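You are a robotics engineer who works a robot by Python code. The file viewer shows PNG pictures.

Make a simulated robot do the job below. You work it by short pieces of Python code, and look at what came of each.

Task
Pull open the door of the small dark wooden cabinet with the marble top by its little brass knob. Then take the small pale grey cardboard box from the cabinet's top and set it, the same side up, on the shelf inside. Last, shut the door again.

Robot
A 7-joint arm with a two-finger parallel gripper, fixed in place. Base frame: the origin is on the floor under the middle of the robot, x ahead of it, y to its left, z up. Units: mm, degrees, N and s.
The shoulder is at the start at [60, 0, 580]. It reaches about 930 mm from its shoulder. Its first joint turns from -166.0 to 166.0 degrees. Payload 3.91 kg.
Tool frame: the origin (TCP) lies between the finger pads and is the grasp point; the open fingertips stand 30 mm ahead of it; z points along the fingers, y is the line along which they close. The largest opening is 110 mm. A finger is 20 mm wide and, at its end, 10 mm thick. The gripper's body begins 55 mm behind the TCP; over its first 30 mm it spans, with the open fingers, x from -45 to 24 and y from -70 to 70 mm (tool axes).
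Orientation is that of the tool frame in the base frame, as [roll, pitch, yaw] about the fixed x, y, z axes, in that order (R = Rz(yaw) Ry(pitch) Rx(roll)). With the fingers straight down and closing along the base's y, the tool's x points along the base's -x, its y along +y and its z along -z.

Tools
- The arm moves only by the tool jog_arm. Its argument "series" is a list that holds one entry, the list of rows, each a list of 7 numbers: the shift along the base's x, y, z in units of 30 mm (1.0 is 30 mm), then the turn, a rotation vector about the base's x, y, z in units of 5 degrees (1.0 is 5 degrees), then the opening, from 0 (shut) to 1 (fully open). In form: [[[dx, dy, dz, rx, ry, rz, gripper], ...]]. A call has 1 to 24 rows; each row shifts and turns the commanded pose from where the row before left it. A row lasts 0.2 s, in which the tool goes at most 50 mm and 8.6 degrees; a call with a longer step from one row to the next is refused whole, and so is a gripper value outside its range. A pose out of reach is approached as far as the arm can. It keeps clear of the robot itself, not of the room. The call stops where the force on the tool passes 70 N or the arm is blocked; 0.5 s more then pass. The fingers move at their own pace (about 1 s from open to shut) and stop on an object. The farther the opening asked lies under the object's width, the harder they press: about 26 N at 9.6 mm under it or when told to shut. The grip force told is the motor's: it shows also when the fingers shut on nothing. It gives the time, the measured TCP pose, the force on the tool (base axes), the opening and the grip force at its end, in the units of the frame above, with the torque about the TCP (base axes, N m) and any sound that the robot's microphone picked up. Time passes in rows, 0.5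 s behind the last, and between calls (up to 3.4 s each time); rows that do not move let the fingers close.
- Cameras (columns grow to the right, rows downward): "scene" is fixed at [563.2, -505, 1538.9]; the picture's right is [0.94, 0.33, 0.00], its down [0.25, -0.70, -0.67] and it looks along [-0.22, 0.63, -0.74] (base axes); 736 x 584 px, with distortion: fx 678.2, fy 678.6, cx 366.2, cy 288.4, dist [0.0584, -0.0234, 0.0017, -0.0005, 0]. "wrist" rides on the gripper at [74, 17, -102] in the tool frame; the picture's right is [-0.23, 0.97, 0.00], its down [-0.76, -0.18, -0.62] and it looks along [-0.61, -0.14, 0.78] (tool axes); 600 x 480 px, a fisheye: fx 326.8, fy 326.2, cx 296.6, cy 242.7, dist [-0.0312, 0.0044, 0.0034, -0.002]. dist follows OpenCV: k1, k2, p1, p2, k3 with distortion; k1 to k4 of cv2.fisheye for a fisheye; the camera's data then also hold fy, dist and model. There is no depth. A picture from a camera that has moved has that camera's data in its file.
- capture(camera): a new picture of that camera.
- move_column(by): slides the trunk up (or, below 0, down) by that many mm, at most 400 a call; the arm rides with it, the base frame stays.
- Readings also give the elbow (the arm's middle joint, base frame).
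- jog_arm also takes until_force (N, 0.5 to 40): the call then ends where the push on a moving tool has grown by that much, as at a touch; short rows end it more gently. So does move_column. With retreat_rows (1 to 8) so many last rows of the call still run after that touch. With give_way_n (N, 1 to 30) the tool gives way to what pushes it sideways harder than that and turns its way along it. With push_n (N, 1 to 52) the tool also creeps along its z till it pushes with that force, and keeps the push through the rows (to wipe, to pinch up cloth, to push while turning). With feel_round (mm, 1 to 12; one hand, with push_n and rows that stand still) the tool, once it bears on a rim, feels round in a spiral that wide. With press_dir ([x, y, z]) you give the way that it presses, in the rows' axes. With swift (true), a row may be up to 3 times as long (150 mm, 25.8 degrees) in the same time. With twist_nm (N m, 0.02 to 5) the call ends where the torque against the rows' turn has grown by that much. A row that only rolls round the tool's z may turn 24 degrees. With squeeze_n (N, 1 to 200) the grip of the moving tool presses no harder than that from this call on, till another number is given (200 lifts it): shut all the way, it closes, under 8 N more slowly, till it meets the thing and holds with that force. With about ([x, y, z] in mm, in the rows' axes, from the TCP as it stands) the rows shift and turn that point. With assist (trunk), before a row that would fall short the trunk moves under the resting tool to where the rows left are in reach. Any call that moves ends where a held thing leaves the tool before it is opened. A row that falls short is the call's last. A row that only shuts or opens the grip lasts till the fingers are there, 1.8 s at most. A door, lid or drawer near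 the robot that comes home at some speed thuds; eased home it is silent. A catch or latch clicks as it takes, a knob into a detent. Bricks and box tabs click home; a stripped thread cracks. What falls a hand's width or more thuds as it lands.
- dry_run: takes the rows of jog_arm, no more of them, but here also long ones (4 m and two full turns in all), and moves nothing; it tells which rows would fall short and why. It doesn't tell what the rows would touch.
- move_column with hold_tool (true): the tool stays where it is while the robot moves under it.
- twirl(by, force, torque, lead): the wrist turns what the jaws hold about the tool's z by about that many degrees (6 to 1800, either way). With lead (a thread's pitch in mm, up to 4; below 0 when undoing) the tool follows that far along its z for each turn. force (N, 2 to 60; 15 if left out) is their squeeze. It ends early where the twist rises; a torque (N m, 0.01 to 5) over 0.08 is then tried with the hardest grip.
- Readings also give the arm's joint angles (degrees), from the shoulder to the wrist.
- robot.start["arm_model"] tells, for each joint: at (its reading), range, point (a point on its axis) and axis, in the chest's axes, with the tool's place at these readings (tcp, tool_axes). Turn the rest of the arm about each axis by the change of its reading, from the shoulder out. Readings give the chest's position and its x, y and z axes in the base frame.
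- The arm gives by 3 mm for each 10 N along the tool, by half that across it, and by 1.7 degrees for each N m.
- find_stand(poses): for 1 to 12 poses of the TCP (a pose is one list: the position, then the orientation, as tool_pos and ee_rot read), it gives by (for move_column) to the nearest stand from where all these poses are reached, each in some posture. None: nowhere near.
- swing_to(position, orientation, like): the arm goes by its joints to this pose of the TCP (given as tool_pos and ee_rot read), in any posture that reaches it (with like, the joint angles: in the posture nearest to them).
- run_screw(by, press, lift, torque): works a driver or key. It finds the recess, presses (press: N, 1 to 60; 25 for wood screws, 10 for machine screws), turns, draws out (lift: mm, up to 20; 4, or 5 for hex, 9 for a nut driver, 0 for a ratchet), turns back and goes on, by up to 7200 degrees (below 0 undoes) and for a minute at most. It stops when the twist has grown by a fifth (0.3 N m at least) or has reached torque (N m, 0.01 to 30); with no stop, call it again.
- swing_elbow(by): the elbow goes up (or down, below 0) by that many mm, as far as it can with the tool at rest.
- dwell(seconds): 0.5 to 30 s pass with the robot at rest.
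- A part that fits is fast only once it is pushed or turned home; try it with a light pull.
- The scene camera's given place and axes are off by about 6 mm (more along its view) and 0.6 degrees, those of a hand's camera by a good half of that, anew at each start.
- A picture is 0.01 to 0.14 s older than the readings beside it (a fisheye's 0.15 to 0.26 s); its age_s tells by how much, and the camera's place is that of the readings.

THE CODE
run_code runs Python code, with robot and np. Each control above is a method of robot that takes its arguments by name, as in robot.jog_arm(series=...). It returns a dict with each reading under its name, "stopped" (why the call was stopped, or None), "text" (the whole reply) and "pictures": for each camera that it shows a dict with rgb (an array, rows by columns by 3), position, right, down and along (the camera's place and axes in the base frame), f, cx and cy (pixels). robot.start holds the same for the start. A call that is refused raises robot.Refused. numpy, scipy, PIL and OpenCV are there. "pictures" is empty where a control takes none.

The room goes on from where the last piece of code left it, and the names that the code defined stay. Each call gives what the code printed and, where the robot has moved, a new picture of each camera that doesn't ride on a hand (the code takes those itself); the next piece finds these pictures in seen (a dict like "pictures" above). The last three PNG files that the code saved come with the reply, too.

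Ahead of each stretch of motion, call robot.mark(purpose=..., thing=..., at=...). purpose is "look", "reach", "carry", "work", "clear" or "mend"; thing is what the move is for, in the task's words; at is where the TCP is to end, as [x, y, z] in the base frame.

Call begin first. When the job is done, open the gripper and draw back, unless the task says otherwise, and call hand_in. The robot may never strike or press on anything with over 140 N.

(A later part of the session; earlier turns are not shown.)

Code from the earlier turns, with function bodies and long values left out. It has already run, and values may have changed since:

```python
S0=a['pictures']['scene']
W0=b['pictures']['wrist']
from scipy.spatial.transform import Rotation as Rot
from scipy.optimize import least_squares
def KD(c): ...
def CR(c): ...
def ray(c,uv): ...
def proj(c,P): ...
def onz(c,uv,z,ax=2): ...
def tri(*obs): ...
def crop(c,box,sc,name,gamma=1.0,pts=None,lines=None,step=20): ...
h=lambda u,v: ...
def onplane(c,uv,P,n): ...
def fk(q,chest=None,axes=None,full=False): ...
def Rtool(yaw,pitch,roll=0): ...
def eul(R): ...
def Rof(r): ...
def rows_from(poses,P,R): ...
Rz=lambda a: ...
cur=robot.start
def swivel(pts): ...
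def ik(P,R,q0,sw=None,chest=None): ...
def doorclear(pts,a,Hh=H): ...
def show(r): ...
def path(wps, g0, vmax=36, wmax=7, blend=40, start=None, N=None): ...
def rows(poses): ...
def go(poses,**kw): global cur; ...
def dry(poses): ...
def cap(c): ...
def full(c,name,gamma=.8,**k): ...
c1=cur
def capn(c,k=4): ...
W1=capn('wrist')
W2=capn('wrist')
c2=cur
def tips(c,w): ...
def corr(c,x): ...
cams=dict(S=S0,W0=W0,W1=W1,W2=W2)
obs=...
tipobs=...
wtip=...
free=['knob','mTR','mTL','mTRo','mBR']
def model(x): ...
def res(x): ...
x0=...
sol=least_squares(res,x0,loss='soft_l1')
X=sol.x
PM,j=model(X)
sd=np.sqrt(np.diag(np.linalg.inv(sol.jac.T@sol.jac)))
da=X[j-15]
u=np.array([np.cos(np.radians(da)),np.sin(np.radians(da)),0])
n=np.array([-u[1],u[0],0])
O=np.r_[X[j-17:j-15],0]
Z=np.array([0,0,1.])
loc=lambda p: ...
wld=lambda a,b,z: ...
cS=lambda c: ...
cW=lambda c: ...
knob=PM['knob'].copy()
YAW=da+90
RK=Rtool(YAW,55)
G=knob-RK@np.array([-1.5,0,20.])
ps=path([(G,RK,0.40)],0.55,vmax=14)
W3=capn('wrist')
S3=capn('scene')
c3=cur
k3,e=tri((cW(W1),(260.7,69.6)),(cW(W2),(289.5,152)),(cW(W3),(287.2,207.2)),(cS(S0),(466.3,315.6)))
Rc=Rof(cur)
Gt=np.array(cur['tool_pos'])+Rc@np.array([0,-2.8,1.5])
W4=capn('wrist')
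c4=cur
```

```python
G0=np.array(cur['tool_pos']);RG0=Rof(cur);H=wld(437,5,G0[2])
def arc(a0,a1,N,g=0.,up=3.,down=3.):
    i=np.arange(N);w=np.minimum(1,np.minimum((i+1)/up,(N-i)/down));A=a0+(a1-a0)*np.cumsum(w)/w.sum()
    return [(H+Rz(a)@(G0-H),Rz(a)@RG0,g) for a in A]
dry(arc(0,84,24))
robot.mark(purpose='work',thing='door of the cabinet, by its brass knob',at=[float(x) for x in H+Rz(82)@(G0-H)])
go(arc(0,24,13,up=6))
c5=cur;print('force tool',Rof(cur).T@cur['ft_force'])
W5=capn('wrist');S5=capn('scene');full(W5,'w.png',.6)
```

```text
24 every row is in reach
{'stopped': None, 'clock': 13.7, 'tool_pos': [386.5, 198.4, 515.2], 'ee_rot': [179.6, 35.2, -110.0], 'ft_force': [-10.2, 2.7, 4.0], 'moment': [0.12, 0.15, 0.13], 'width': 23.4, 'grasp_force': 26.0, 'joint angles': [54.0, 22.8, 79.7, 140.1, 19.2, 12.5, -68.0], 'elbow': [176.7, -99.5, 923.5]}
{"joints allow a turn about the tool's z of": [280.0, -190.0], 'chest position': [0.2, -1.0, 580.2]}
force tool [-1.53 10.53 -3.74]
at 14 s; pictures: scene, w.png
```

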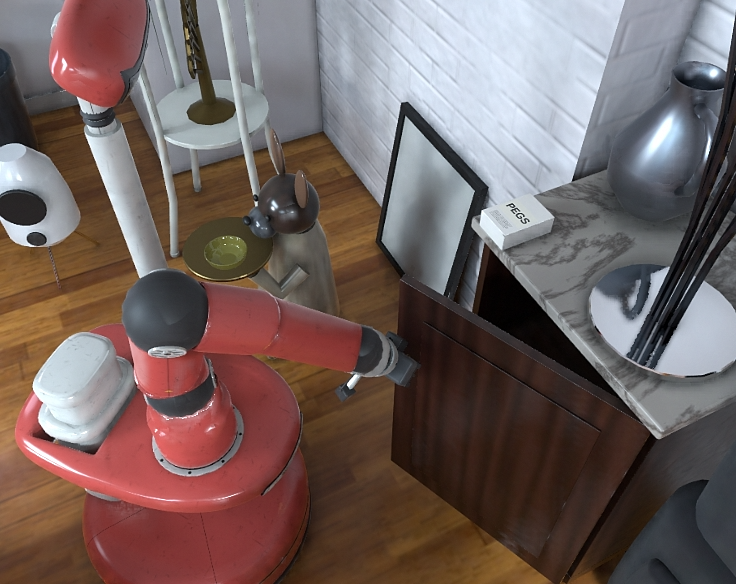

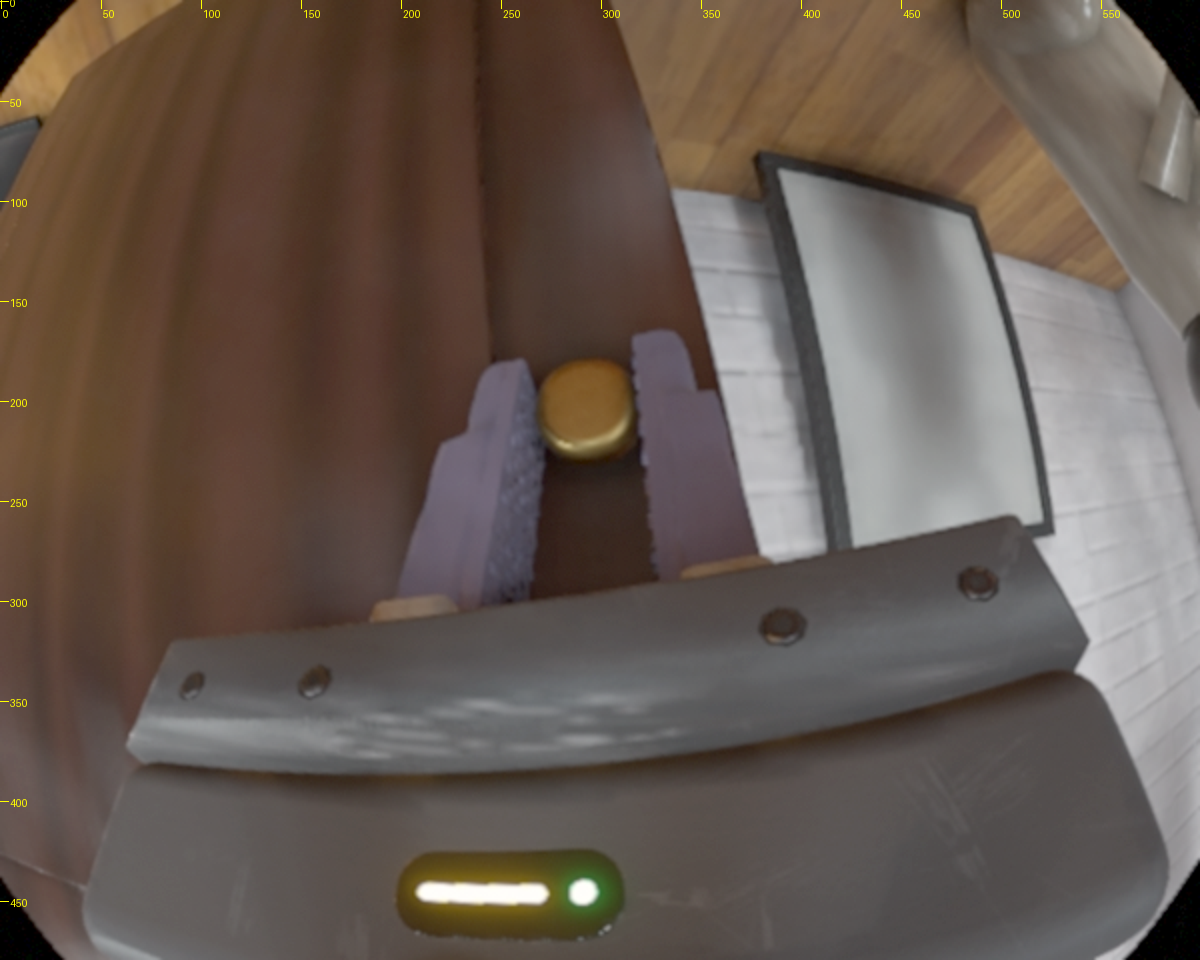

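```python
P5=np.array(cur['tool_pos']);print('cmd',H+Rz(24)@(G0-H),'radii',np.linalg.norm((G0-H)[:2]),np.linalg.norm((P5-H)[:2]))
for hu in (430,437,442):
    print(hu,[(hn,round(np.linalg.norm((P5-wld(hu,hn,0))[:2])-np.linalg.norm((G0-wld(hu,hn,0))[:2]),1)) for hn in (-8,-4,0,5,10)])
def doorlines(a,Hh):
    T=lambda p:Hh+Rz(a)@(wld(*p)-Hh)
    L=[((0,0,55),(0,0,692)),((0,0,692),(440.5,0,692)),((440.5,0,692),(440.5,0,55)),((0,0,55),(440.5,0,55)),((56.4,-5,628),(384,-5,628))]
    return [(T(p),T(q)) for p,q in L]
crop(cS(S5),(380,230,680,584),3.5,'a.png',.55,lines=doorlines(24,H))
crop(cS(S5),(560,370,680,490),8,'b.png',.55,step=10)
crop(cS(S5),(380,240,520,350),8,'c.png',.5,step=10)
```

```text
cmd [392.26 197.87 514.4 ] radii 408.2668309145143 413.9682337161562
430 [(-8, np.float64(1.3)), (-4, np.float64(2.9)), (0, np.float64(4.6)), (5, np.float64(6.6)), (10, np.float64(8.6))]
437 [(-8, np.float64(0.5)), (-4, np.float64(2.1)), (0, np.float64(3.7)), (5, np.float64(5.7)), (10, np.float64(7.7))]
442 [(-8, np.float64(-0.1)), (-4, np.float64(1.5)), (0, np.float64(3.1)), (5, np.float64(5.1)), (10, np.float64(7.0))]
at 14 s; pictures: a.png, b.png, c.png
```

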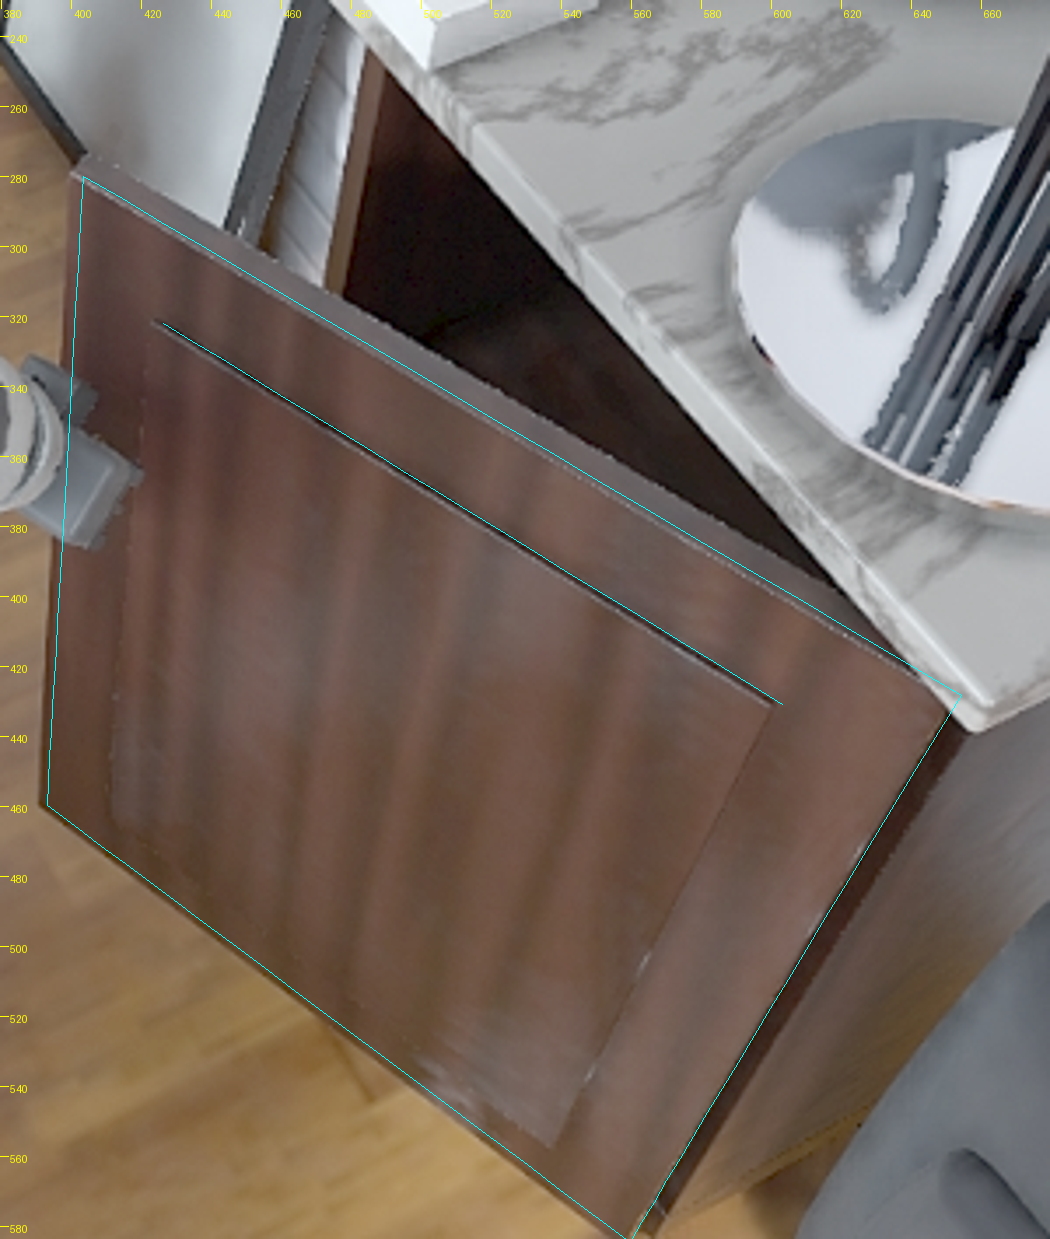

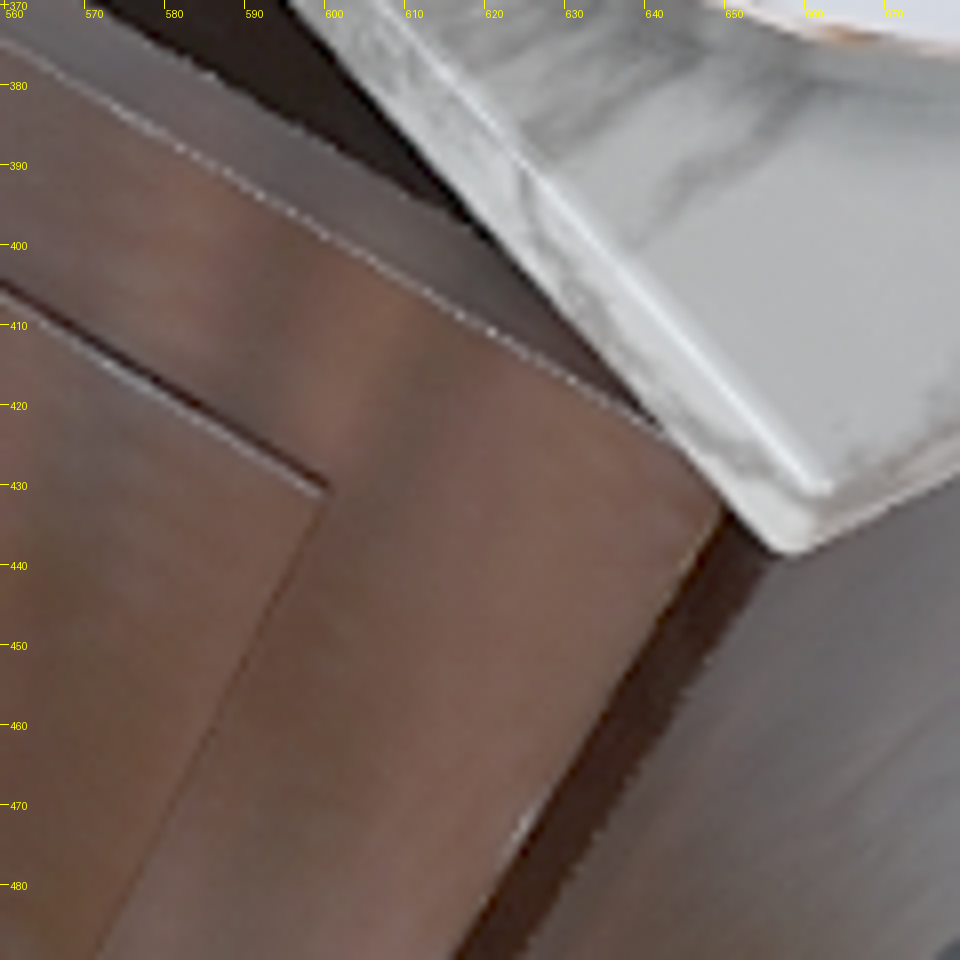

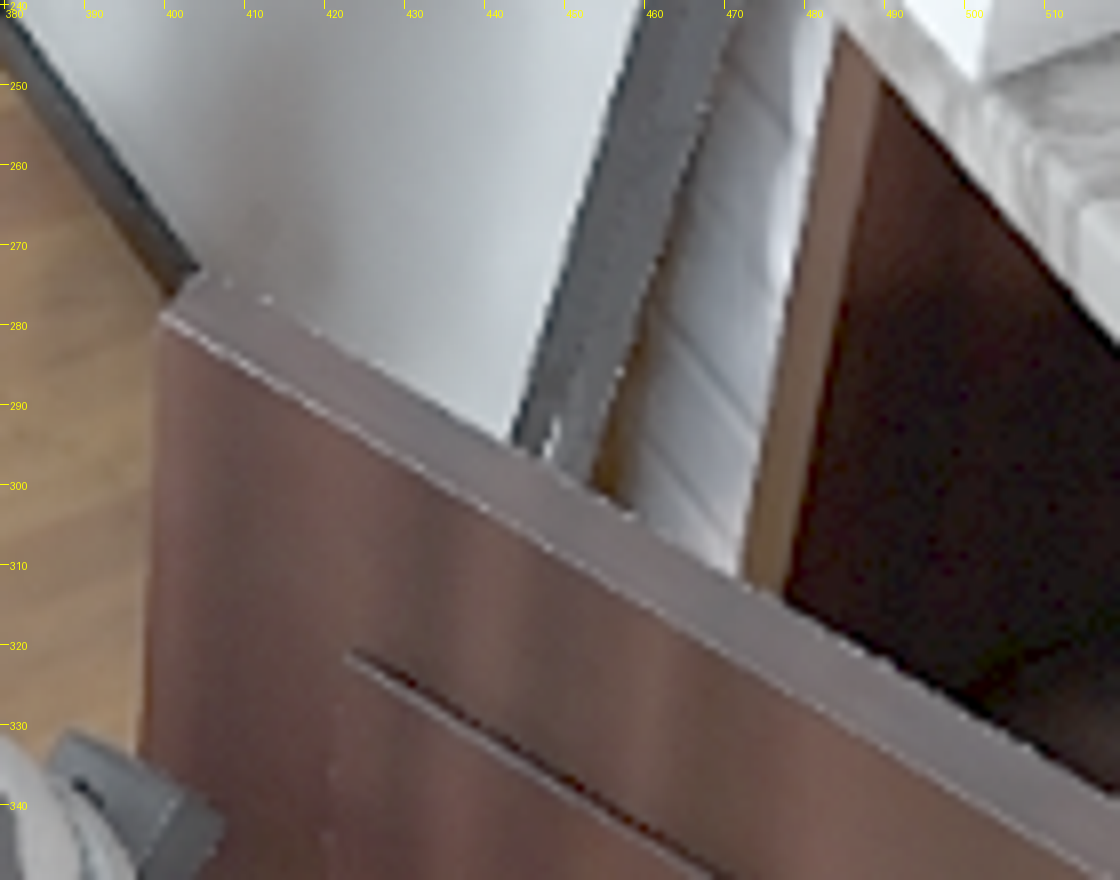

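```python
A0=[onz(cS(S0),p,628) for p in [(489.5,277.5),(610,421.5)]];A1=[onz(cS(S5),p,628) for p in [(423.3,320.8),(600.2,430.6)]]
s_=least_squares(lambda x:np.concatenate([(wld(x[0],x[1],0)+Rz(x[2])@(a-wld(x[0],x[1],0))-b)[:2] for a,b in zip(A0,A1)]),[437,0,24]);print(s_.x,s_.fun)
H=wld(438,-7.5,G0[2])
def angle_of(P):
    a=(G0-H)[:2];b=(np.array(P)-H)[:2];return np.degrees(np.arctan2(a[0]*b[1]-a[1]*b[0],a@b)),np.linalg.norm(b)-np.linalg.norm(a)
a,dr=angle_of(cur['tool_pos']);print(a,dr)
ps=arc(a,60,13);dry(ps);go(ps)
c6=cur;print('force tool',Rof(cur).T@cur['ft_force'],angle_of(cur['tool_pos']))
W6=capn('wrist');S6=capn('scene');full(W6,'w.png',.6)
```

```text
[442.83  -3.74  24.01] [-0.13  0.05  0.13 -0.05]
24.303844596368315 0.5576806068056612
13 every row is in reach
{'stopped': None, 'clock': 16.7, 'tool_pos': [392.9, -54.5, 515.1], 'ee_rot': [179.3, 35.2, -74.7], 'ft_force': [-16.6, -6.2, 3.9], 'moment': [0.04, 0.32, 0.35], 'width': 23.4, 'grasp_force': 26.4, 'joint angles': [82.0, 43.0, 75.4, 122.0, -10.3, 61.2, -104.9], 'elbow': [133.4, -254.6, 848.1]}
{"joints allow a turn about the tool's z of": [320.0, -130.0], 'chest position': [-0.4, -1.5, 579.7]}
force tool [-0.94 17.7  -3.89] (np.float64(60.33352051585047), np.float64(0.9456372166449114))
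at 17 s; pictures: scene, w.png
```

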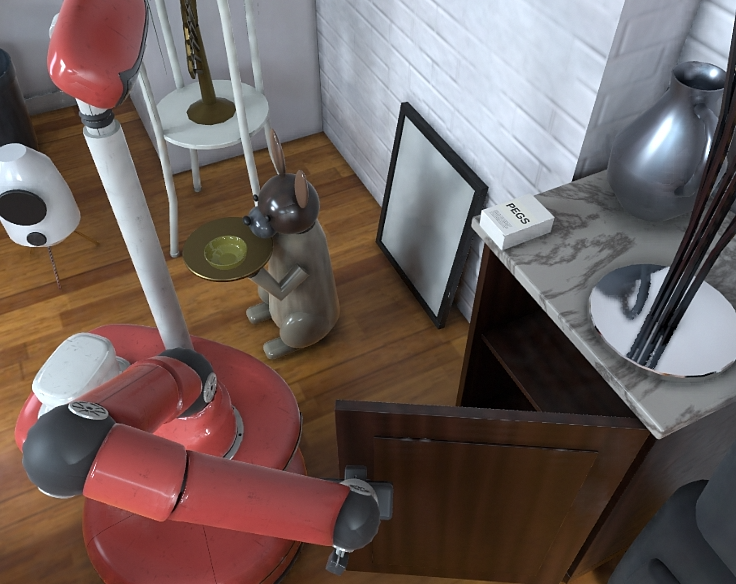

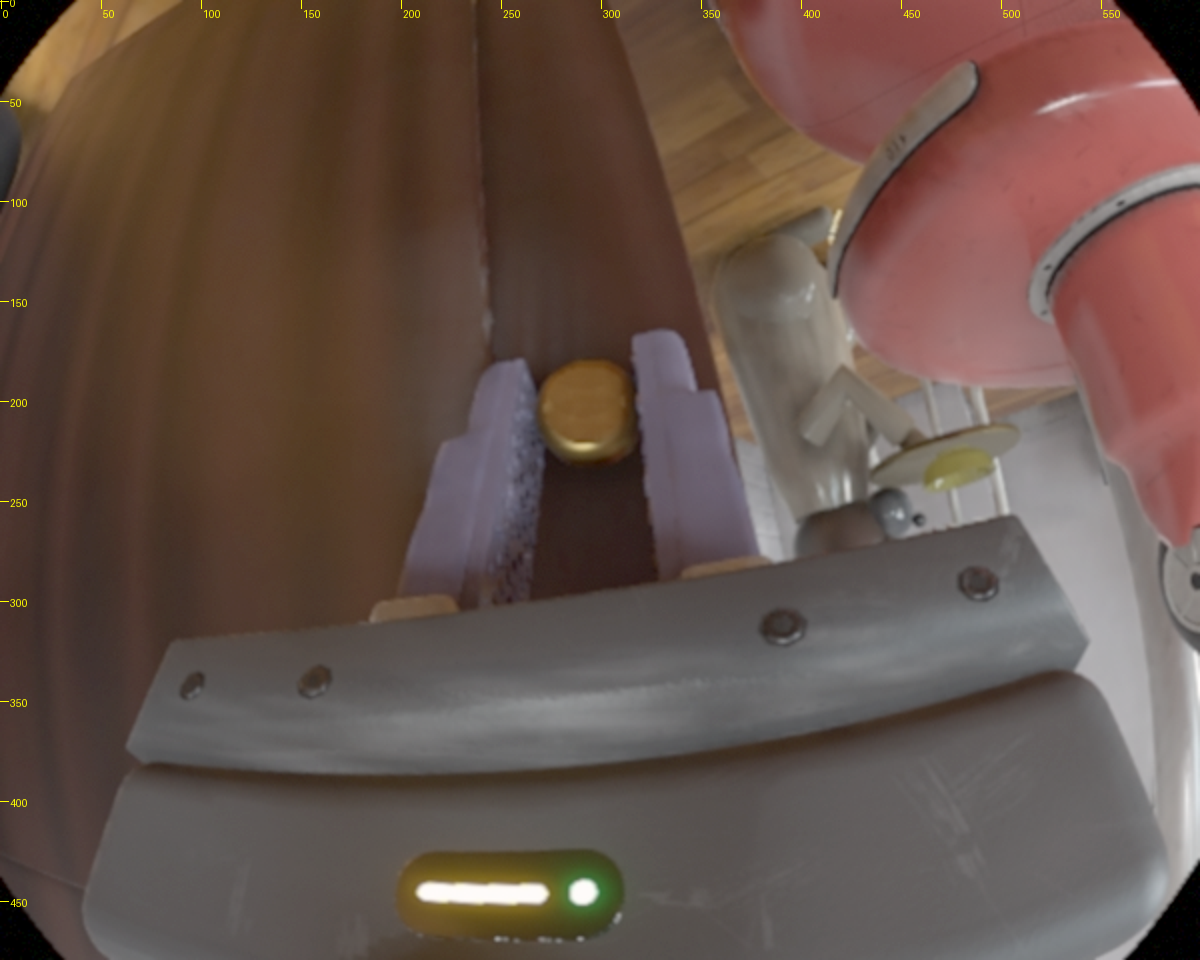

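```python
r=robot.capture(camera='scene');print(r['text'])
for W,c in ((W1,c1),(W2,c2),(W3,c3),(W4,c4),(W5,c5),(W6,c6)):
    print(Rof(c).T@(np.array(W['position'])-c['tool_pos']))
crop(cS(S6),(440,230,660,450),5,'a.png',.45,step=10)
q=np.array(cur['joint angles'])
for a in (70,75,80,85):
    q,e=ik(H+Rz(a)@(G0-H),Rz(a)@RG0,q);pts=fk(q,full=True)[2];print(a,q.round(),round(e,1),round(swivel(pts)),pts[3].round(),pts[5].round(),doorclear(pts,a).round())
```

```text
taken
[  73.89   17.27 -102.88]
[  74.41   19.41 -102.31]
[  74.69   18.58 -101.66]
[  74.24   19.65 -103.62]
[  74.05   16.42 -103.65]
[  74.35   18.82 -102.4 ]
70 [  78.   49.   71.  109.  -17.   74. -114.] 0.0 47 [ 157. -276.  817.] [ 473. -223.  682.] [270. 143. 110.]
75 [  75.   52.   69.  101.  -20.   81. -119.] 0.0 49 [ 175. -284.  799.] [ 501. -249.  682.] [266. 134. 110.]
80 [  71.   55.   67.   93.  -23.   88. -124.] 0.0 50 [ 197. -287.  781.] [ 530. -272.  682.] [258. 122. 109.]
85 [  66.   59.   66.   83.  -27.   95. -129.] 0.0 52 [ 224. -287.  761.] [ 562. -292.  682.] [243. 107. 109.]
at 17 s; pictures: a.png
```

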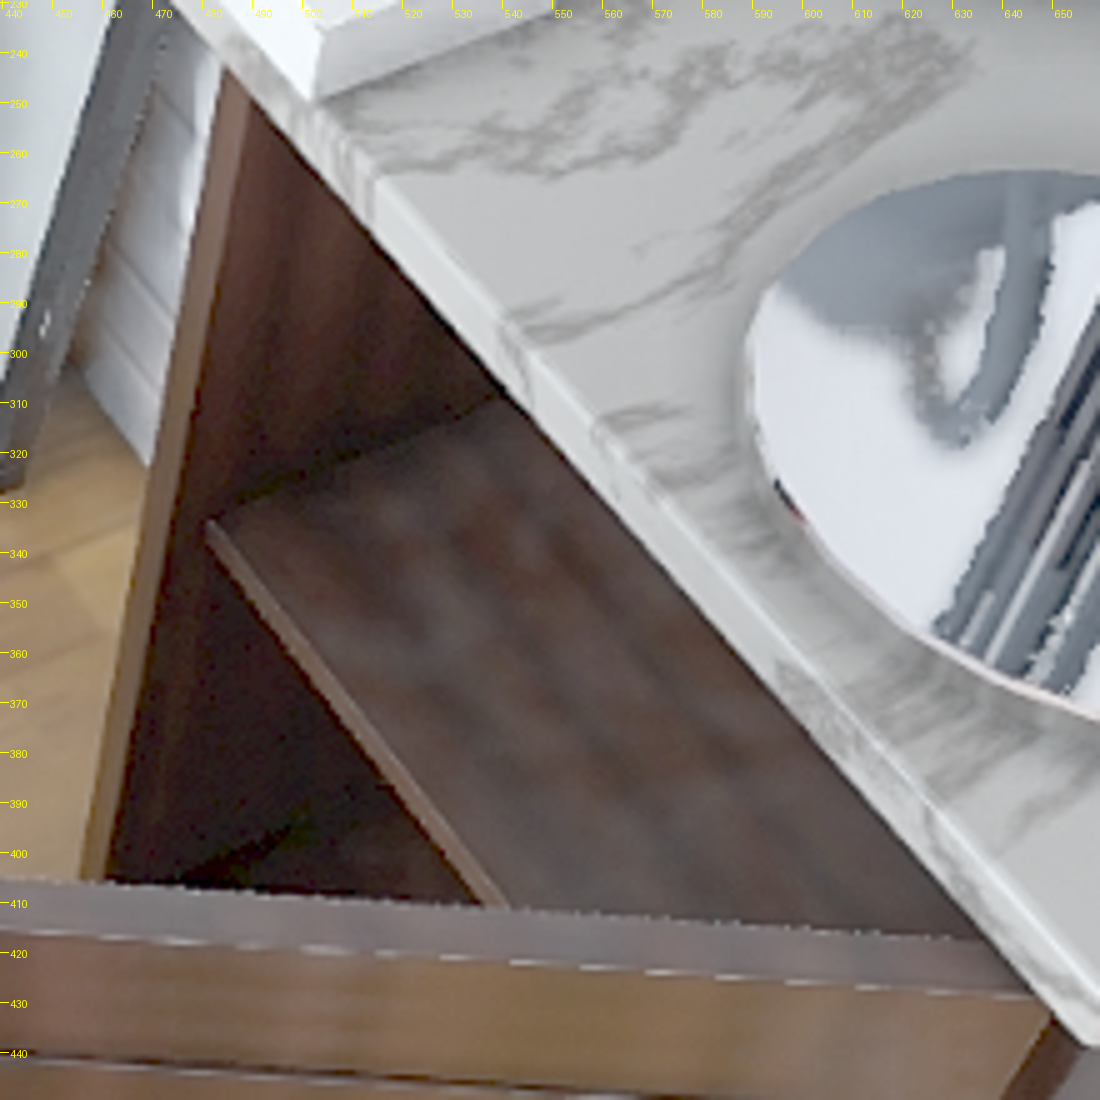

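```python
a,dr=angle_of(cur['tool_pos'])
ps=arc(a,83,10,up=2.5,down=4)
out=Rof(cur)[:,1]*5.5+np.array([0,0,.7])
ps=[(p+out*min(1,(i+1)/3),R,g) for i,(p,R,g) in enumerate(ps)]
dry(ps);go(ps)
c7=cur;print('force tool',Rof(cur).T@cur['ft_force'],angle_of(cur['tool_pos']))
W7=capn('wrist');S7=capn('scene');full(W7,'w.png',.6)
S=cS(S7)
print('side inner',[loc(onplane(S,p,wld(0,16,0),n)) for p in [(489.5,250),(460.5,403)]],'outer',[loc(onplane(S,p,wld(0,16,0),n)) for p in [(484,244),(455.5,403)]])
for uu in (14,18,22): print('shelf corner',loc(onplane(S,(481.8,333),wld(uu,0,0),u)),loc(onplane(S,(538,309),wld(uu,0,0),u)))
crop(S,(420,230,680,584),3.5,'a.png',.45,step=10)
```

```text
10 every row is in reach
{'stopped': None, 'clock': 18.9, 'tool_pos': [474.5, -192.8, 515.7], 'ee_rot': [-179.1, 34.7, -51.7], 'ft_force': [-3.3, -2.9, -0.6], 'moment': [0.0, 0.07, 0.24], 'width': 23.4, 'grasp_force': 25.9, 'joint angles': [69.4, 56.7, 66.6, 88.1, -24.8, 91.3, -126.9], 'elbow': [206.9, -290.5, 771.8]}
{"joints allow a turn about the tool's z of": [360.0, -70.0], 'chest position': [0.6, -1.5, 579.1]}
force tool [0.53 4.39 0.29] (np.float64(82.93933762064492), np.float64(1.829974937433633))
side inner [array([ 17.15,  16.  , 655.48]), array([ 17.09,  16.  , 134.14])] outer [array([ -0.98,  16.  , 654.83]), array([ -0.98,  16.  , 108.13])]
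shelf corner [ 14.    40.84 389.92] [ 14.   185.97 392.16]
shelf corner [ 18.    37.25 396.62] [ 18.   181.54 398.84]
shelf corner [ 22.    33.66 403.32] [ 22.   177.11 405.53]
at 19 s; pictures: scene, w.png, a.png
```

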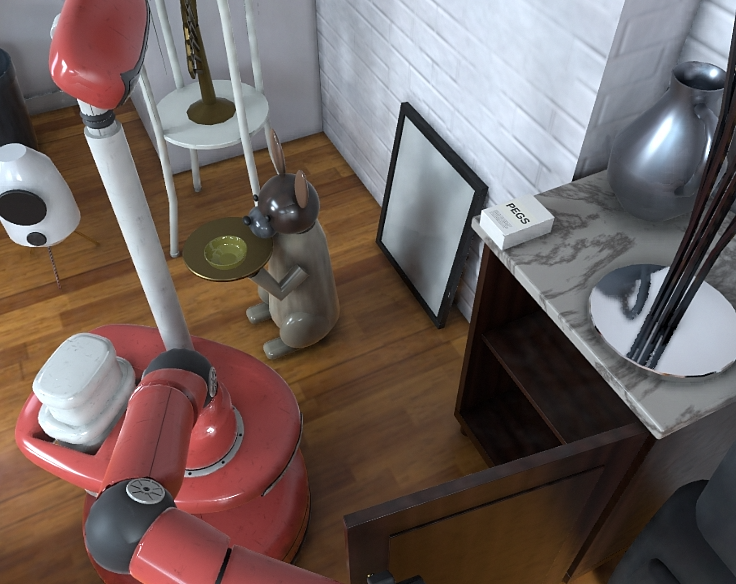

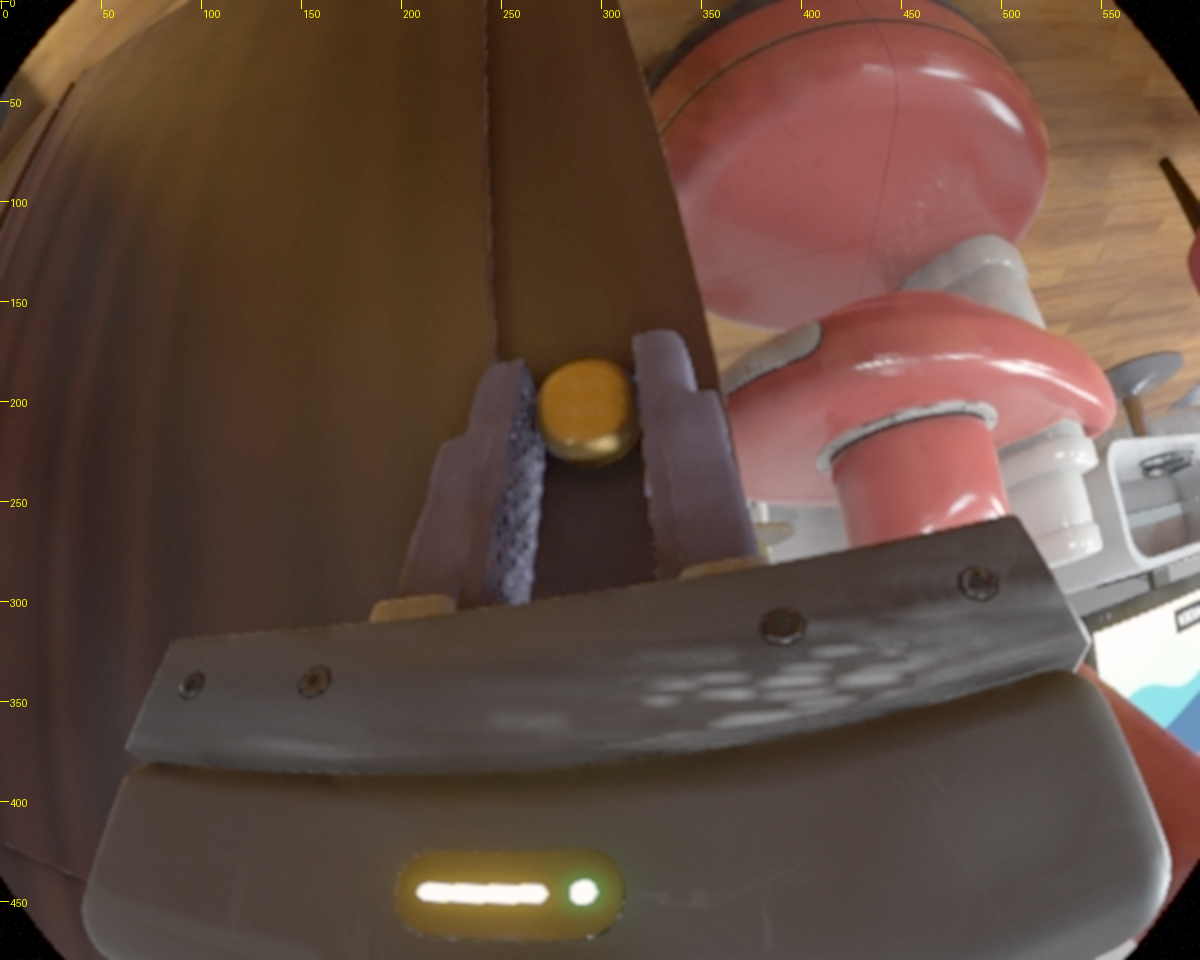

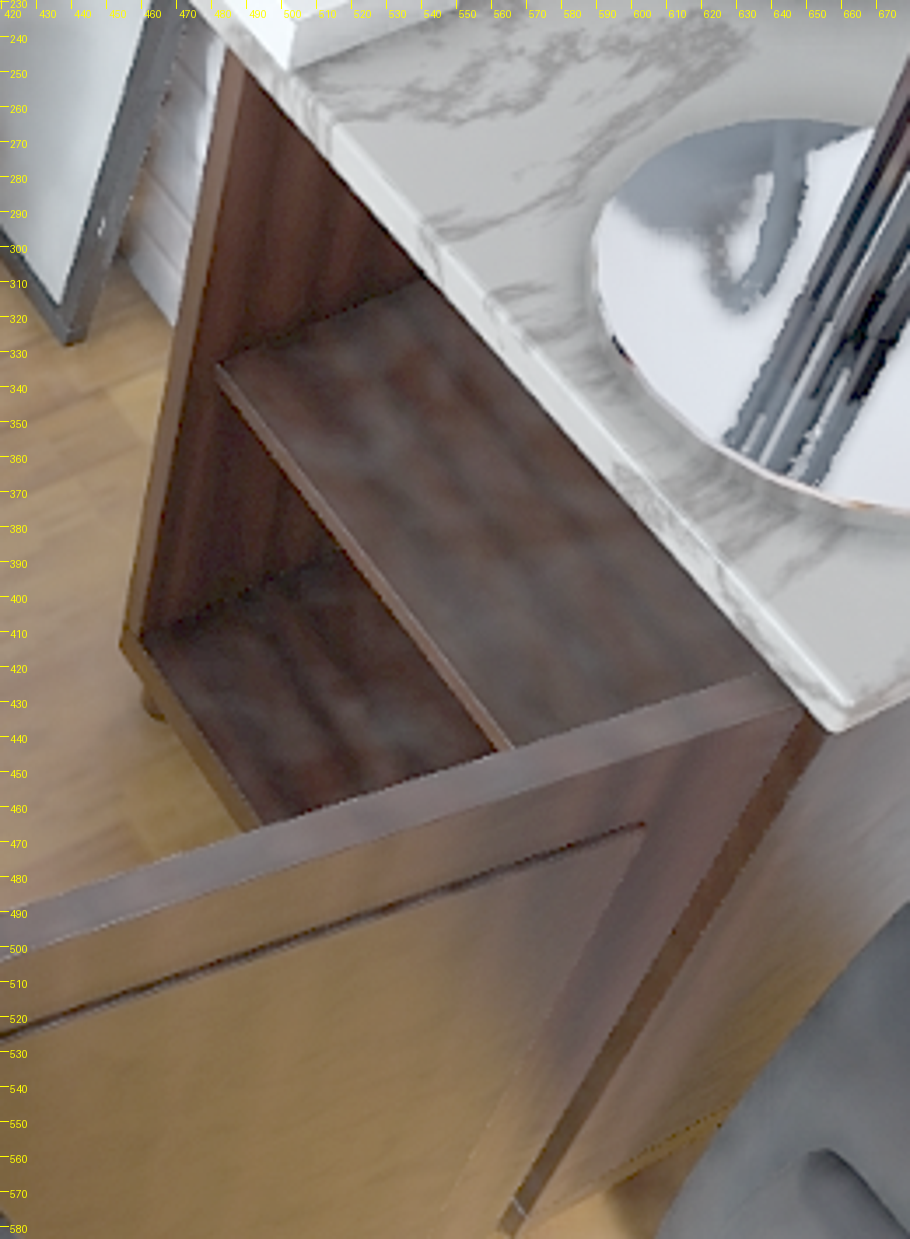

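```python
G7=np.array(c7['tool_pos']);R7=Rof(c7);q7=np.array(c7['joint angles']);ADOOR=83
def grid(xs,ys,zs): return np.array([[x,y,z] for x in xs for y in ys for z in zs],float)
def handpts(g):
    w=g*55
    return dict(fing=grid((-10,10),(-w-12,-w,w,w+12),np.linspace(-55,30,6)),body=grid((-45,-10,24),np.linspace(-70,70,6),(-55,-85,-115)),
      cam=grid((50,100),(-10,45),(-80,-130)),block=grid((-75,),(-25,40),(-95,-150)),prot=grid((60,100,135),(-25,25),(-140,-200)))
def boxd(L,lo,hi): return np.linalg.norm(L-np.clip(L,lo,hi),axis=1).min()
def clear(Xw,adoor):
    L=np.c_[(Xw-O)@u,(Xw-O)@n,Xw[:,2]];Hh=np.r_[H[:2],0];Xd=(Xw-Hh)@Rz(adoor)+Hh;D=np.c_[(Xd-O)@u,(Xd-O)@n,Xd[:,2]]
    return dict(door=boxd(D,[0,-6,55],[441,15,693]),top=boxd(L,[-16,-20,675],[456,400,726]),left=boxd(L,[-1,16,55],[18,400,695]),right=boxd(L,[422,16,55],[441,400,695]),shelf=boxd(L,[18,37,378],[422,400,396]))
def check(ps,q,adoor=ADOOR,verbose=True):
    for i,(p,R,g) in enumerate(ps):
        q,e=ik(p,R,q);pts=fk(q,full=True)[2];al=[]
        for k,v in handpts(g).items(): al+=[(round(d),k,o) for o,d in clear(p+v@R.T,adoor).items()]
        for k,(A,B,r_) in dict(upper=(pts[1],pts[3],60),fore=(pts[3],pts[5],55),wrist=(pts[5],p-R[:,2]*120,50)).items(): al+=[(round(d-r_),k,o) for o,d in clear(np.linspace(A,B,25),adoor).items()]
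        if verbose: print(i,p.round(),q.round(),round(e,1),sorted(al)[:2])
    return q
bx,by,bz,ba,bw,bl,bh=X[j-7:j]
ub=np.array([np.cos(np.radians(ba)),np.sin(np.radians(ba)),0]);nb=np.cross(Z,ub)
BC=np.array([bx,by,bz])+ub*bw/2+nb*bl/2
RB=Rtool(ba+90,38);GB=BC-nb*11+Z*32;print(GB,loc(GB))
PRE=GB-RB[:,2]*95
nd=Rz(83)@n
wp=[(G7-R7[:,2]*75-nd*8,R7,.5),(G7-nd*60+Z*255+Rz(83)@(-u)*35,Rtool(115,52),.7),(np.array([415,40,815.]),Rtool(80,45),.9),(PRE,RB,1.)]
ps=[(G7,R7,.42)]+path(wp,.42,vmax=44,wmax=8,blend=110);dry(ps) if len(ps)<=24 else print(len(ps))
q=check(ps,q7)
GP=wld(165,105,395+32)
wp2=[(GB+Z*25-n*15,RB,.6),(wld(70,-118,GB[2]+22),RB,.6),(wld(165,-118,GP[2]+35),RB,.6),(GP+Z*20,RB,.6)]
ps2=path(wp2,.6,vmax=38,blend=60,start=(GB,RB));check(ps2,q);
```

```text
[522.34 382.17 757.43] [ 45.16  26.48 757.43]
23 would fall short: row 7, 8 (row 7: joint 6 at its end (1 is at the shoulder); short by 32.0 mm and 3.0 degrees; another posture of the arm reaches the last pose; with assist the robot looks for a place from which the rows are in reach)
0 [ 474. -193.  516.] [  69.   57.   66.   88.  -25.   91. -127.] 0.0 [(2, 'fing', 'door'), (21, 'block', 'door')]
1 [ 482. -202.  530.] [  68.   57.   67.   84.  -25.   94. -128.] 0.0 [(14, 'fing', 'door'), (33, 'block', 'door')]
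2 [ 495. -221.  560.] [  66.   57.   67.   76.  -24.  100. -129.] 0.0 [(37, 'fing', 'door'), (56, 'block', 'door')]
3 [ 502. -235.  598.] [  65.   56.   67.   69.  -23.  106. -129.] 0.0 [(52, 'fing', 'door'), (72, 'body', 'door')]
4 [ 498. -242.  640.] [  65.   54.   68.   65.  -20.  111. -127.] 0.0 [(55, 'fing', 'door'), (78, 'body', 'door')]
5 [ 494. -249.  683.] [  60.   46.   54.   59.   -9.  115. -132.] 0.1 [(57, 'fing', 'door'), (99, 'body', 'door')]
6 [ 488. -247.  720.] [  58.   40.   43.   59.   -0.  115. -134.] 6.4 [(54, 'fing', 'door'), (123, 'body', 'door')]
7 [ 482. -235.  749.] [  63.   39.   52.   60.    0.  115. -126.] 9.2 [(55, 'fing', 'door'), (138, 'body', 'door')]
8 [ 474. -213.  770.] [  67.   40.   63.   61.    0.  115. -115.] 4.8 [(54, 'fing', 'door'), (138, 'body', 'door')]
9 [ 466. -179.  782.] [  70.   36.   64.   66.    6.  112. -110.] 0.0 [(60, 'fing', 'door'), (128, 'body', 'door')]
10 [ 456. -138.  789.] [  74.   29.   66.   75.   13.  106. -107.] 0.0 [(67, 'fing', 'door'), (122, 'body', 'door')]
11 [446. -96. 795.] [  79.   22.   68.   83.   20.  100. -105.] 0.0 [(78, 'fing', 'door'), (104, 'cam', 'door')]
12 [437. -54. 801.] [  85.   13.   70.   90.   29.   97. -105.] 0.0 [(99, 'cam', 'door'), (99, 'fing', 'door')]
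13 [430. -12. 806.] [  89.    2.   68.   96.   40.   97. -107.] 0.0 [(104, 'cam', 'door'), (123, 'prot', 'door')]
14 [427.  30. 810.] [  88.   -9.   62.  100.   50.   99. -107.] 0.0 [(121, 'cam', 'door'), (122, 'prot', 'door')]
15 [427.  73. 813.] [  84.  -17.   57.  104.   59.   98. -104.] 0.0 [(131, 'prot', 'door'), (147, 'cam', 'door')]
16 [430. 115. 815.] [ 81. -24.  55. 106.  65.  96. -99.] 0.0 [(152, 'prot', 'door'), (173, 'fing', 'top')]
17 [437. 158. 815.] [ 79. -29.  55. 108.  71.  92. -93.] 0.0 [(146, 'fing', 'top'), (180, 'prot', 'door')]
18 [445. 201. 816.] [ 77. -34.  56. 108.  76.  88. -86.] 0.0 [(120, 'fing', 'top'), (196, 'fing', 'left')]
19 [453. 244. 816.] [ 76. -39.  58. 107.  81.  83. -78.] 0.0 [(96, 'fing', 'top'), (161, 'fing', 'left')]
20 [462. 286. 816.] [ 76. -44.  60. 105.  84.  79. -70.] 0.0 [(76, 'fing', 'top'), (129, 'fing', 'left')]
21 [467. 315. 816.] [ 76. -47.  61. 103.  86.  76. -64.] 0.0 [(67, 'fing', 'top'), (112, 'fing', 'left')]
22 [470. 329. 816.] [ 76. -48.  62. 102.  87.  74. -60.] 0.0 [(64, 'fing', 'top'), (106, 'fing', 'left')]
0 [517. 376. 771.] [ 84. -52.  73.  97.  94.  70. -60.] 0.0 [(19, 'fing', 'top'), (50, 'fing', 'left')]
1 [501. 355. 782.] [ 81. -51.  69. 100.  92.  71. -61.] 0.0 [(30, 'fing', 'top'), (61, 'fing', 'left')]
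2 [481. 325. 781.] [ 77. -50.  65. 106.  91.  73. -65.] 0.0 [(29, 'fing', 'top'), (73, 'fing', 'left')]
3 [462. 295. 779.] [ 74. -49.  60. 111.  89.  75. -69.] 0.0 [(48, 'fing', 'top'), (96, 'fing', 'left')]
4 [450. 272. 766.] [ 73. -49.  58. 116.  89.  75. -73.] 0.0 [(60, 'fing', 'top'), (108, 'fing', 'left')]
5 [448. 256. 743.] [ 73. -49.  59. 121.  91.  75. -78.] 0.0 [(66, 'fing', 'top'), (110, 'fing', 'left')]
6 [454. 247. 710.] [ 75. -49.  63. 125.  94.  74. -83.] 0.0 [(68, 'fing', 'top'), (108, 'fing', 'left')]
7 [461. 240. 674.] [ 78. -49.  67. 128.  99.  72. -89.] 0.0 [(69, 'fing', 'top'), (111, 'fing', 'left')]
8 [469. 232. 639.] [ 82. -50.  73. 131. 103.  72. -95.] 0.0 [(83, 'fing', 'top'), (113, 'body', 'top')]
9 [476. 225. 603.] [  86.  -51.   79.  134.  109.   73. -101.] 0.0 [(107, 'fing', 'top'), (113, 'body', 'top')]
10 [484. 217. 568.] [  91.  -53.   85.  135.  114.   74. -106.] 0.0 [(120, 'body', 'top'), (126, 'fing', 'left')]
11 [491. 210. 532.] [  96.  -56.   92.  136.  120.   76. -111.] 0.0 [(129, 'block', 'top'), (132, 'fing', 'left')]
12 [500. 205. 499.] [ 101.  -59.   97.  136.  125.   79. -115.] 0.0 [(136, 'fing', 'left'), (137, 'block', 'top')]
13 [514. 209. 475.] [ 104.  -62.  102.  134.  129.   79. -115.] 0.0 [(129, 'fing', 'shelf'), (132, 'fing', 'left')]
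14 [534. 224. 461.] [ 105.  -64.  104.  130.  131.   77. -114.] 0.0 [(101, 'fing', 'shelf'), (120, 'fing', 'left')]
15 [559. 249. 457.] [ 106.  -65.  106.  124.  132.   73. -110.] 0.0 [(71, 'fing', 'shelf'), (106, 'fing', 'left')]
16 [585. 275. 454.] [ 107.  -67.  107.  117.  132.   69. -106.] 0.0 [(41, 'fing', 'shelf'), (86, 'body', 'left')]
17 [611. 301. 452.] [ 108.  -68.  108.  110.  132.   66. -102.] 0.0 [(30, 'fing', 'shelf'), (75, 'block', 'top')]
18 [637. 328. 449.] [110. -70. 109. 103. 131.  62. -98.] 0.0 [(27, 'fing', 'shelf'), (68, 'fore', 'top')]
19 [654. 345. 448.] [112. -71. 110.  97. 130.  60. -95.] 0.0 [(25, 'fing', 'shelf'), (55, 'fore', 'top')]
20 [663. 354. 447.] [112. -72. 110.  95. 130.  58. -93.] 0.0 [(25, 'fing', 'shelf'), (50, 'fore', 'top')]
at 19 s; pictures: scene
```

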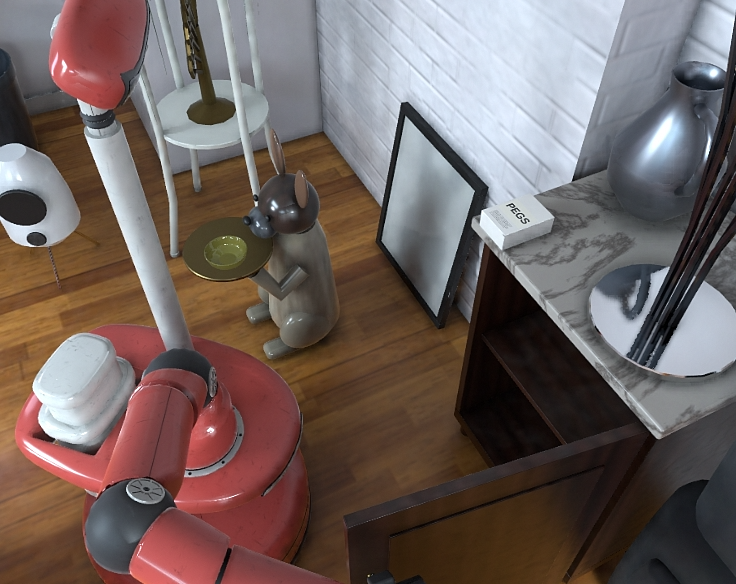

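```python
wp=[(G7-R7[:,2]*65-nd*8,R7,.5),(G7-nd*45+Z*235+Rz(83)@(-u)*70,Rtool(98,55),.7),(np.array([400,50,805.]),Rtool(68,46),.9),(PRE-nb*15,RB,1.)]
ps=[(G7,R7,.42)]+path(wp,.42,vmax=44,wmax=8,blend=110);dry(ps)
q=check(ps,q7)
```

```text
23 every row is in reach
0 [ 474. -193.  516.] [  69.   57.   66.   88.  -25.   91. -127.] 0.0 [(2, 'fing', 'door'), (21, 'block', 'door')]
1 [ 482. -202.  530.] [  68.   57.   67.   84.  -25.   94. -128.] 0.0 [(14, 'fing', 'door'), (33, 'block', 'door')]
2 [ 494. -221.  559.] [  66.   57.   67.   77.  -24.  100. -129.] 0.0 [(36, 'fing', 'door'), (55, 'block', 'door')]
3 [ 493. -235.  596.] [  67.   55.   67.   73.  -21.  104. -127.] 0.0 [(46, 'fing', 'door'), (66, 'body', 'door')]
4 [ 482. -245.  636.] [  70.   51.   68.   71.  -17.  105. -123.] 0.0 [(48, 'fing', 'door'), (67, 'body', 'door')]
5 [ 470. -253.  675.] [  73.   48.   69.   70.  -13.  107. -118.] 0.0 [(52, 'fing', 'door'), (86, 'body', 'door')]
6 [ 459. -252.  709.] [  76.   44.   70.   69.   -9.  107. -113.] 0.0 [(50, 'fing', 'door'), (107, 'body', 'door')]
7 [ 450. -240.  735.] [  80.   40.   71.   72.   -4.  105. -108.] 0.0 [(47, 'fing', 'door'), (120, 'body', 'door')]
8 [ 441. -217.  754.] [  83.   36.   73.   75.    1.  103. -105.] 0.0 [(50, 'fing', 'door'), (122, 'body', 'door')]
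9 [ 434. -182.  766.] [  88.   31.   75.   82.    7.   98. -102.] 0.0 [(45, 'fing', 'door'), (113, 'body', 'door')]
10 [ 428. -141.  773.] [  94.   25.   80.   89.   13.   94. -100.] 0.0 [(51, 'fing', 'door'), (108, 'body', 'door')]
11 [422. -99. 780.] [103.  19.  87.  95.  20.  90. -99.] 0.0 [(63, 'fing', 'door'), (95, 'cam', 'door')]
12 [416. -57. 787.] [116.  18. 103. 100.  23.  84. -93.] 0.0 [(86, 'fing', 'door'), (92, 'cam', 'door')]
13 [411. -16. 793.] [123.  21. 116. 104.  24.  78. -84.] 0.0 [(104, 'cam', 'door'), (114, 'fing', 'door')]
14 [410.  26. 799.] [126.  22. 126. 108.  24.  71. -76.] 0.0 [(127, 'prot', 'door'), (129, 'cam', 'door')]
15 [411.  68. 803.] [128.  22. 134. 110.  25.  65. -68.] 0.0 [(143, 'prot', 'door'), (159, 'cam', 'door')]
16 [415. 110. 807.] [129.  22. 141. 112.  25.  58. -61.] 0.0 [(167, 'prot', 'door'), (189, 'fing', 'top')]
17 [422. 151. 809.] [129.  20. 146. 112.  26.  51. -55.] 0.0 [(161, 'fing', 'top'), (196, 'prot', 'door')]
18 [432. 193. 811.] [123.  18. 147. 111.  21.  44. -44.] 0.0 [(133, 'fing', 'top'), (201, 'fing', 'left')]
19 [441. 235. 813.] [116.  15. 147. 110.  16.  38. -33.] 0.0 [(109, 'fing', 'top'), (167, 'fing', 'left')]
20 [450. 277. 814.] [112.  11. 147. 107.  11.  33. -22.] 0.0 [(85, 'fing', 'top'), (137, 'fing', 'left')]
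21 [456. 304. 815.] [109.   8. 147. 105.   7.  31. -15.] 0.0 [(73, 'fing', 'top'), (120, 'fing', 'left')]
22 [459. 318. 816.] [108.   7. 147. 104.   5.  30. -11.] 0.0 [(69, 'fing', 'top'), (113, 'fing', 'left')]
at 19 s; pictures: scene
```

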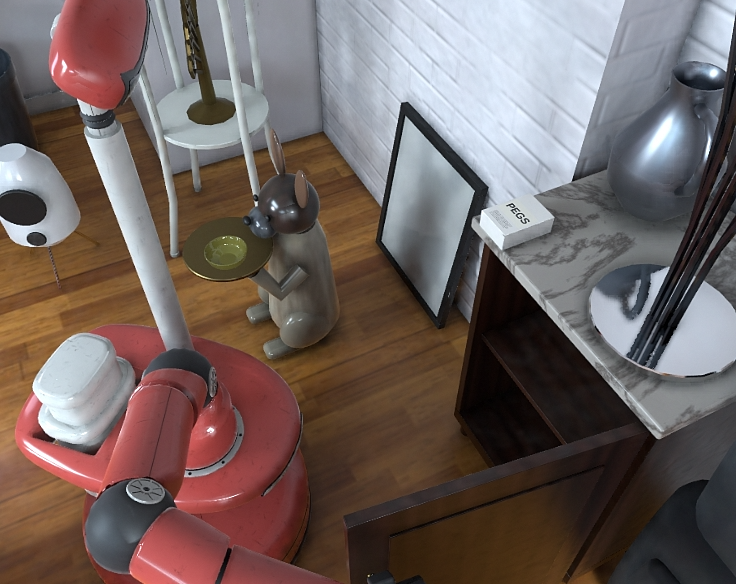

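```python
back=[(wld(165,-20,500),RB,1.),(wld(250,-230,770),Rtool(65,50),.8),ps[9],ps[6],ps[2],ps[0]]
allp=[ps[i] for i in (2,6,9,14,22)]+[(GB,RB,1.)]+wp2+back+[(H+Rz(a)@(G0-H),Rz(a)@RG0,0) for a in (70,57,45,35,25,12,0)]
dry(allp)
dry(allp[:10])
```

```text
23 every row is in reach
10 every row is in reach
at 19 s; pictures: scene
```

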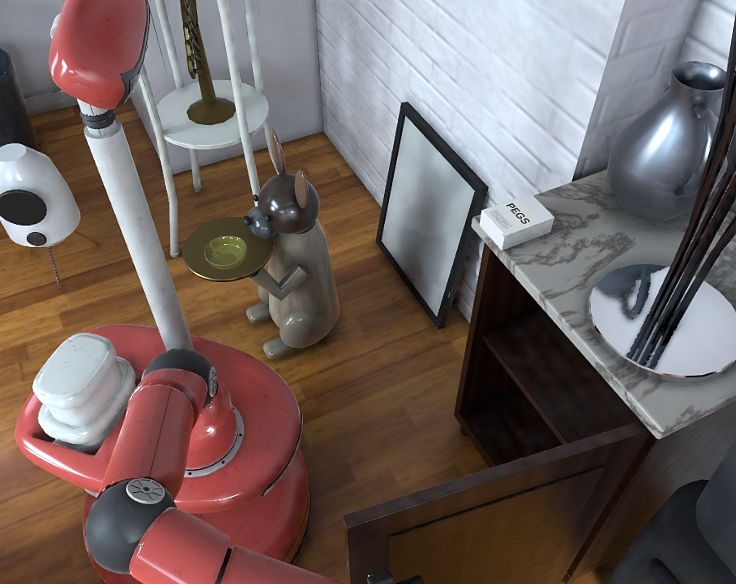

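```python
robot.mark(purpose='clear',thing='little brass knob',at=[float(x) for x in G7])
go([(G7,R7,.42)]);c8=cur
W8=capn('wrist')
assert cur['width']>40
robot.mark(purpose='reach',thing='small pale grey cardboard box',at=[float(x) for x in GB])
ps=path(wp,.42,vmax=44,wmax=8,blend=110);go(ps);c9=cur
W9=capn('wrist');S9=capn('scene')
def boxlines(C,ub=ub):
    nb=np.cross(Z,ub);c=[C+ub*a*bw/2+nb*b*bl/2 for a,b in ((-1,-1),(1,-1),(1,1),(-1,1))];L=[]
    for i in range(4): L+=[(c[i],c[(i+1)%4]),(c[i]+Z*bh,c[(i+1)%4]+Z*bh),(c[i],c[i]+Z*bh)]
    return L
full(cW(W9),'w.png',.6,lines=[(wld(18,38,395),wld(422,38,395))])
crop(cW(W9),(180,100,400,260),5,'a.png',.8,step=10,pts=proj(cW(W9),[PM[k] for k in PM if k[0]=='b']))
```

```text
{'stopped': None, 'clock': 20.5, 'tool_pos': [472.7, -192.7, 515.4], 'ee_rot': [-179.1, 34.8, -51.7], 'ft_force': [0.1, 0.1, 0.4], 'moment': [0.03, -0.03, 0.02], 'width': 46.5, 'grasp_force': 0.1, 'joint angles': [69.3, 56.6, 66.5, 88.1, -24.6, 91.2, -126.9], 'elbow': [206.9, -290.5, 771.8]}
{'mean force': [-0.33, -0.38, -0.14], "joints allow a turn about the tool's z of": [360.0, -70.0], 'chest position': [0.8, -1.2, 579.1]}
{'stopped': None, 'clock': 26.1, 'tool_pos': [461.1, 320.5, 814.5], 'ee_rot': [-179.9, 51.8, -134.7], 'ft_force': [-1.1, 0.8, 0.9], 'moment': [0.02, 0.02, 0.0], 'width': 108.3, 'grasp_force': 0.1, 'joint angles': [86.4, 8.7, 128.6, 103.5, -4.1, 30.2, -3.6], 'elbow': [88.6, -30.3, 954.0]}
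{"joints allow a turn about the tool's z of": [180.0, -220.0], 'chest position': [0.4, 1.1, 578.8]}
at 26 s; pictures: scene, w.png, a.png
```

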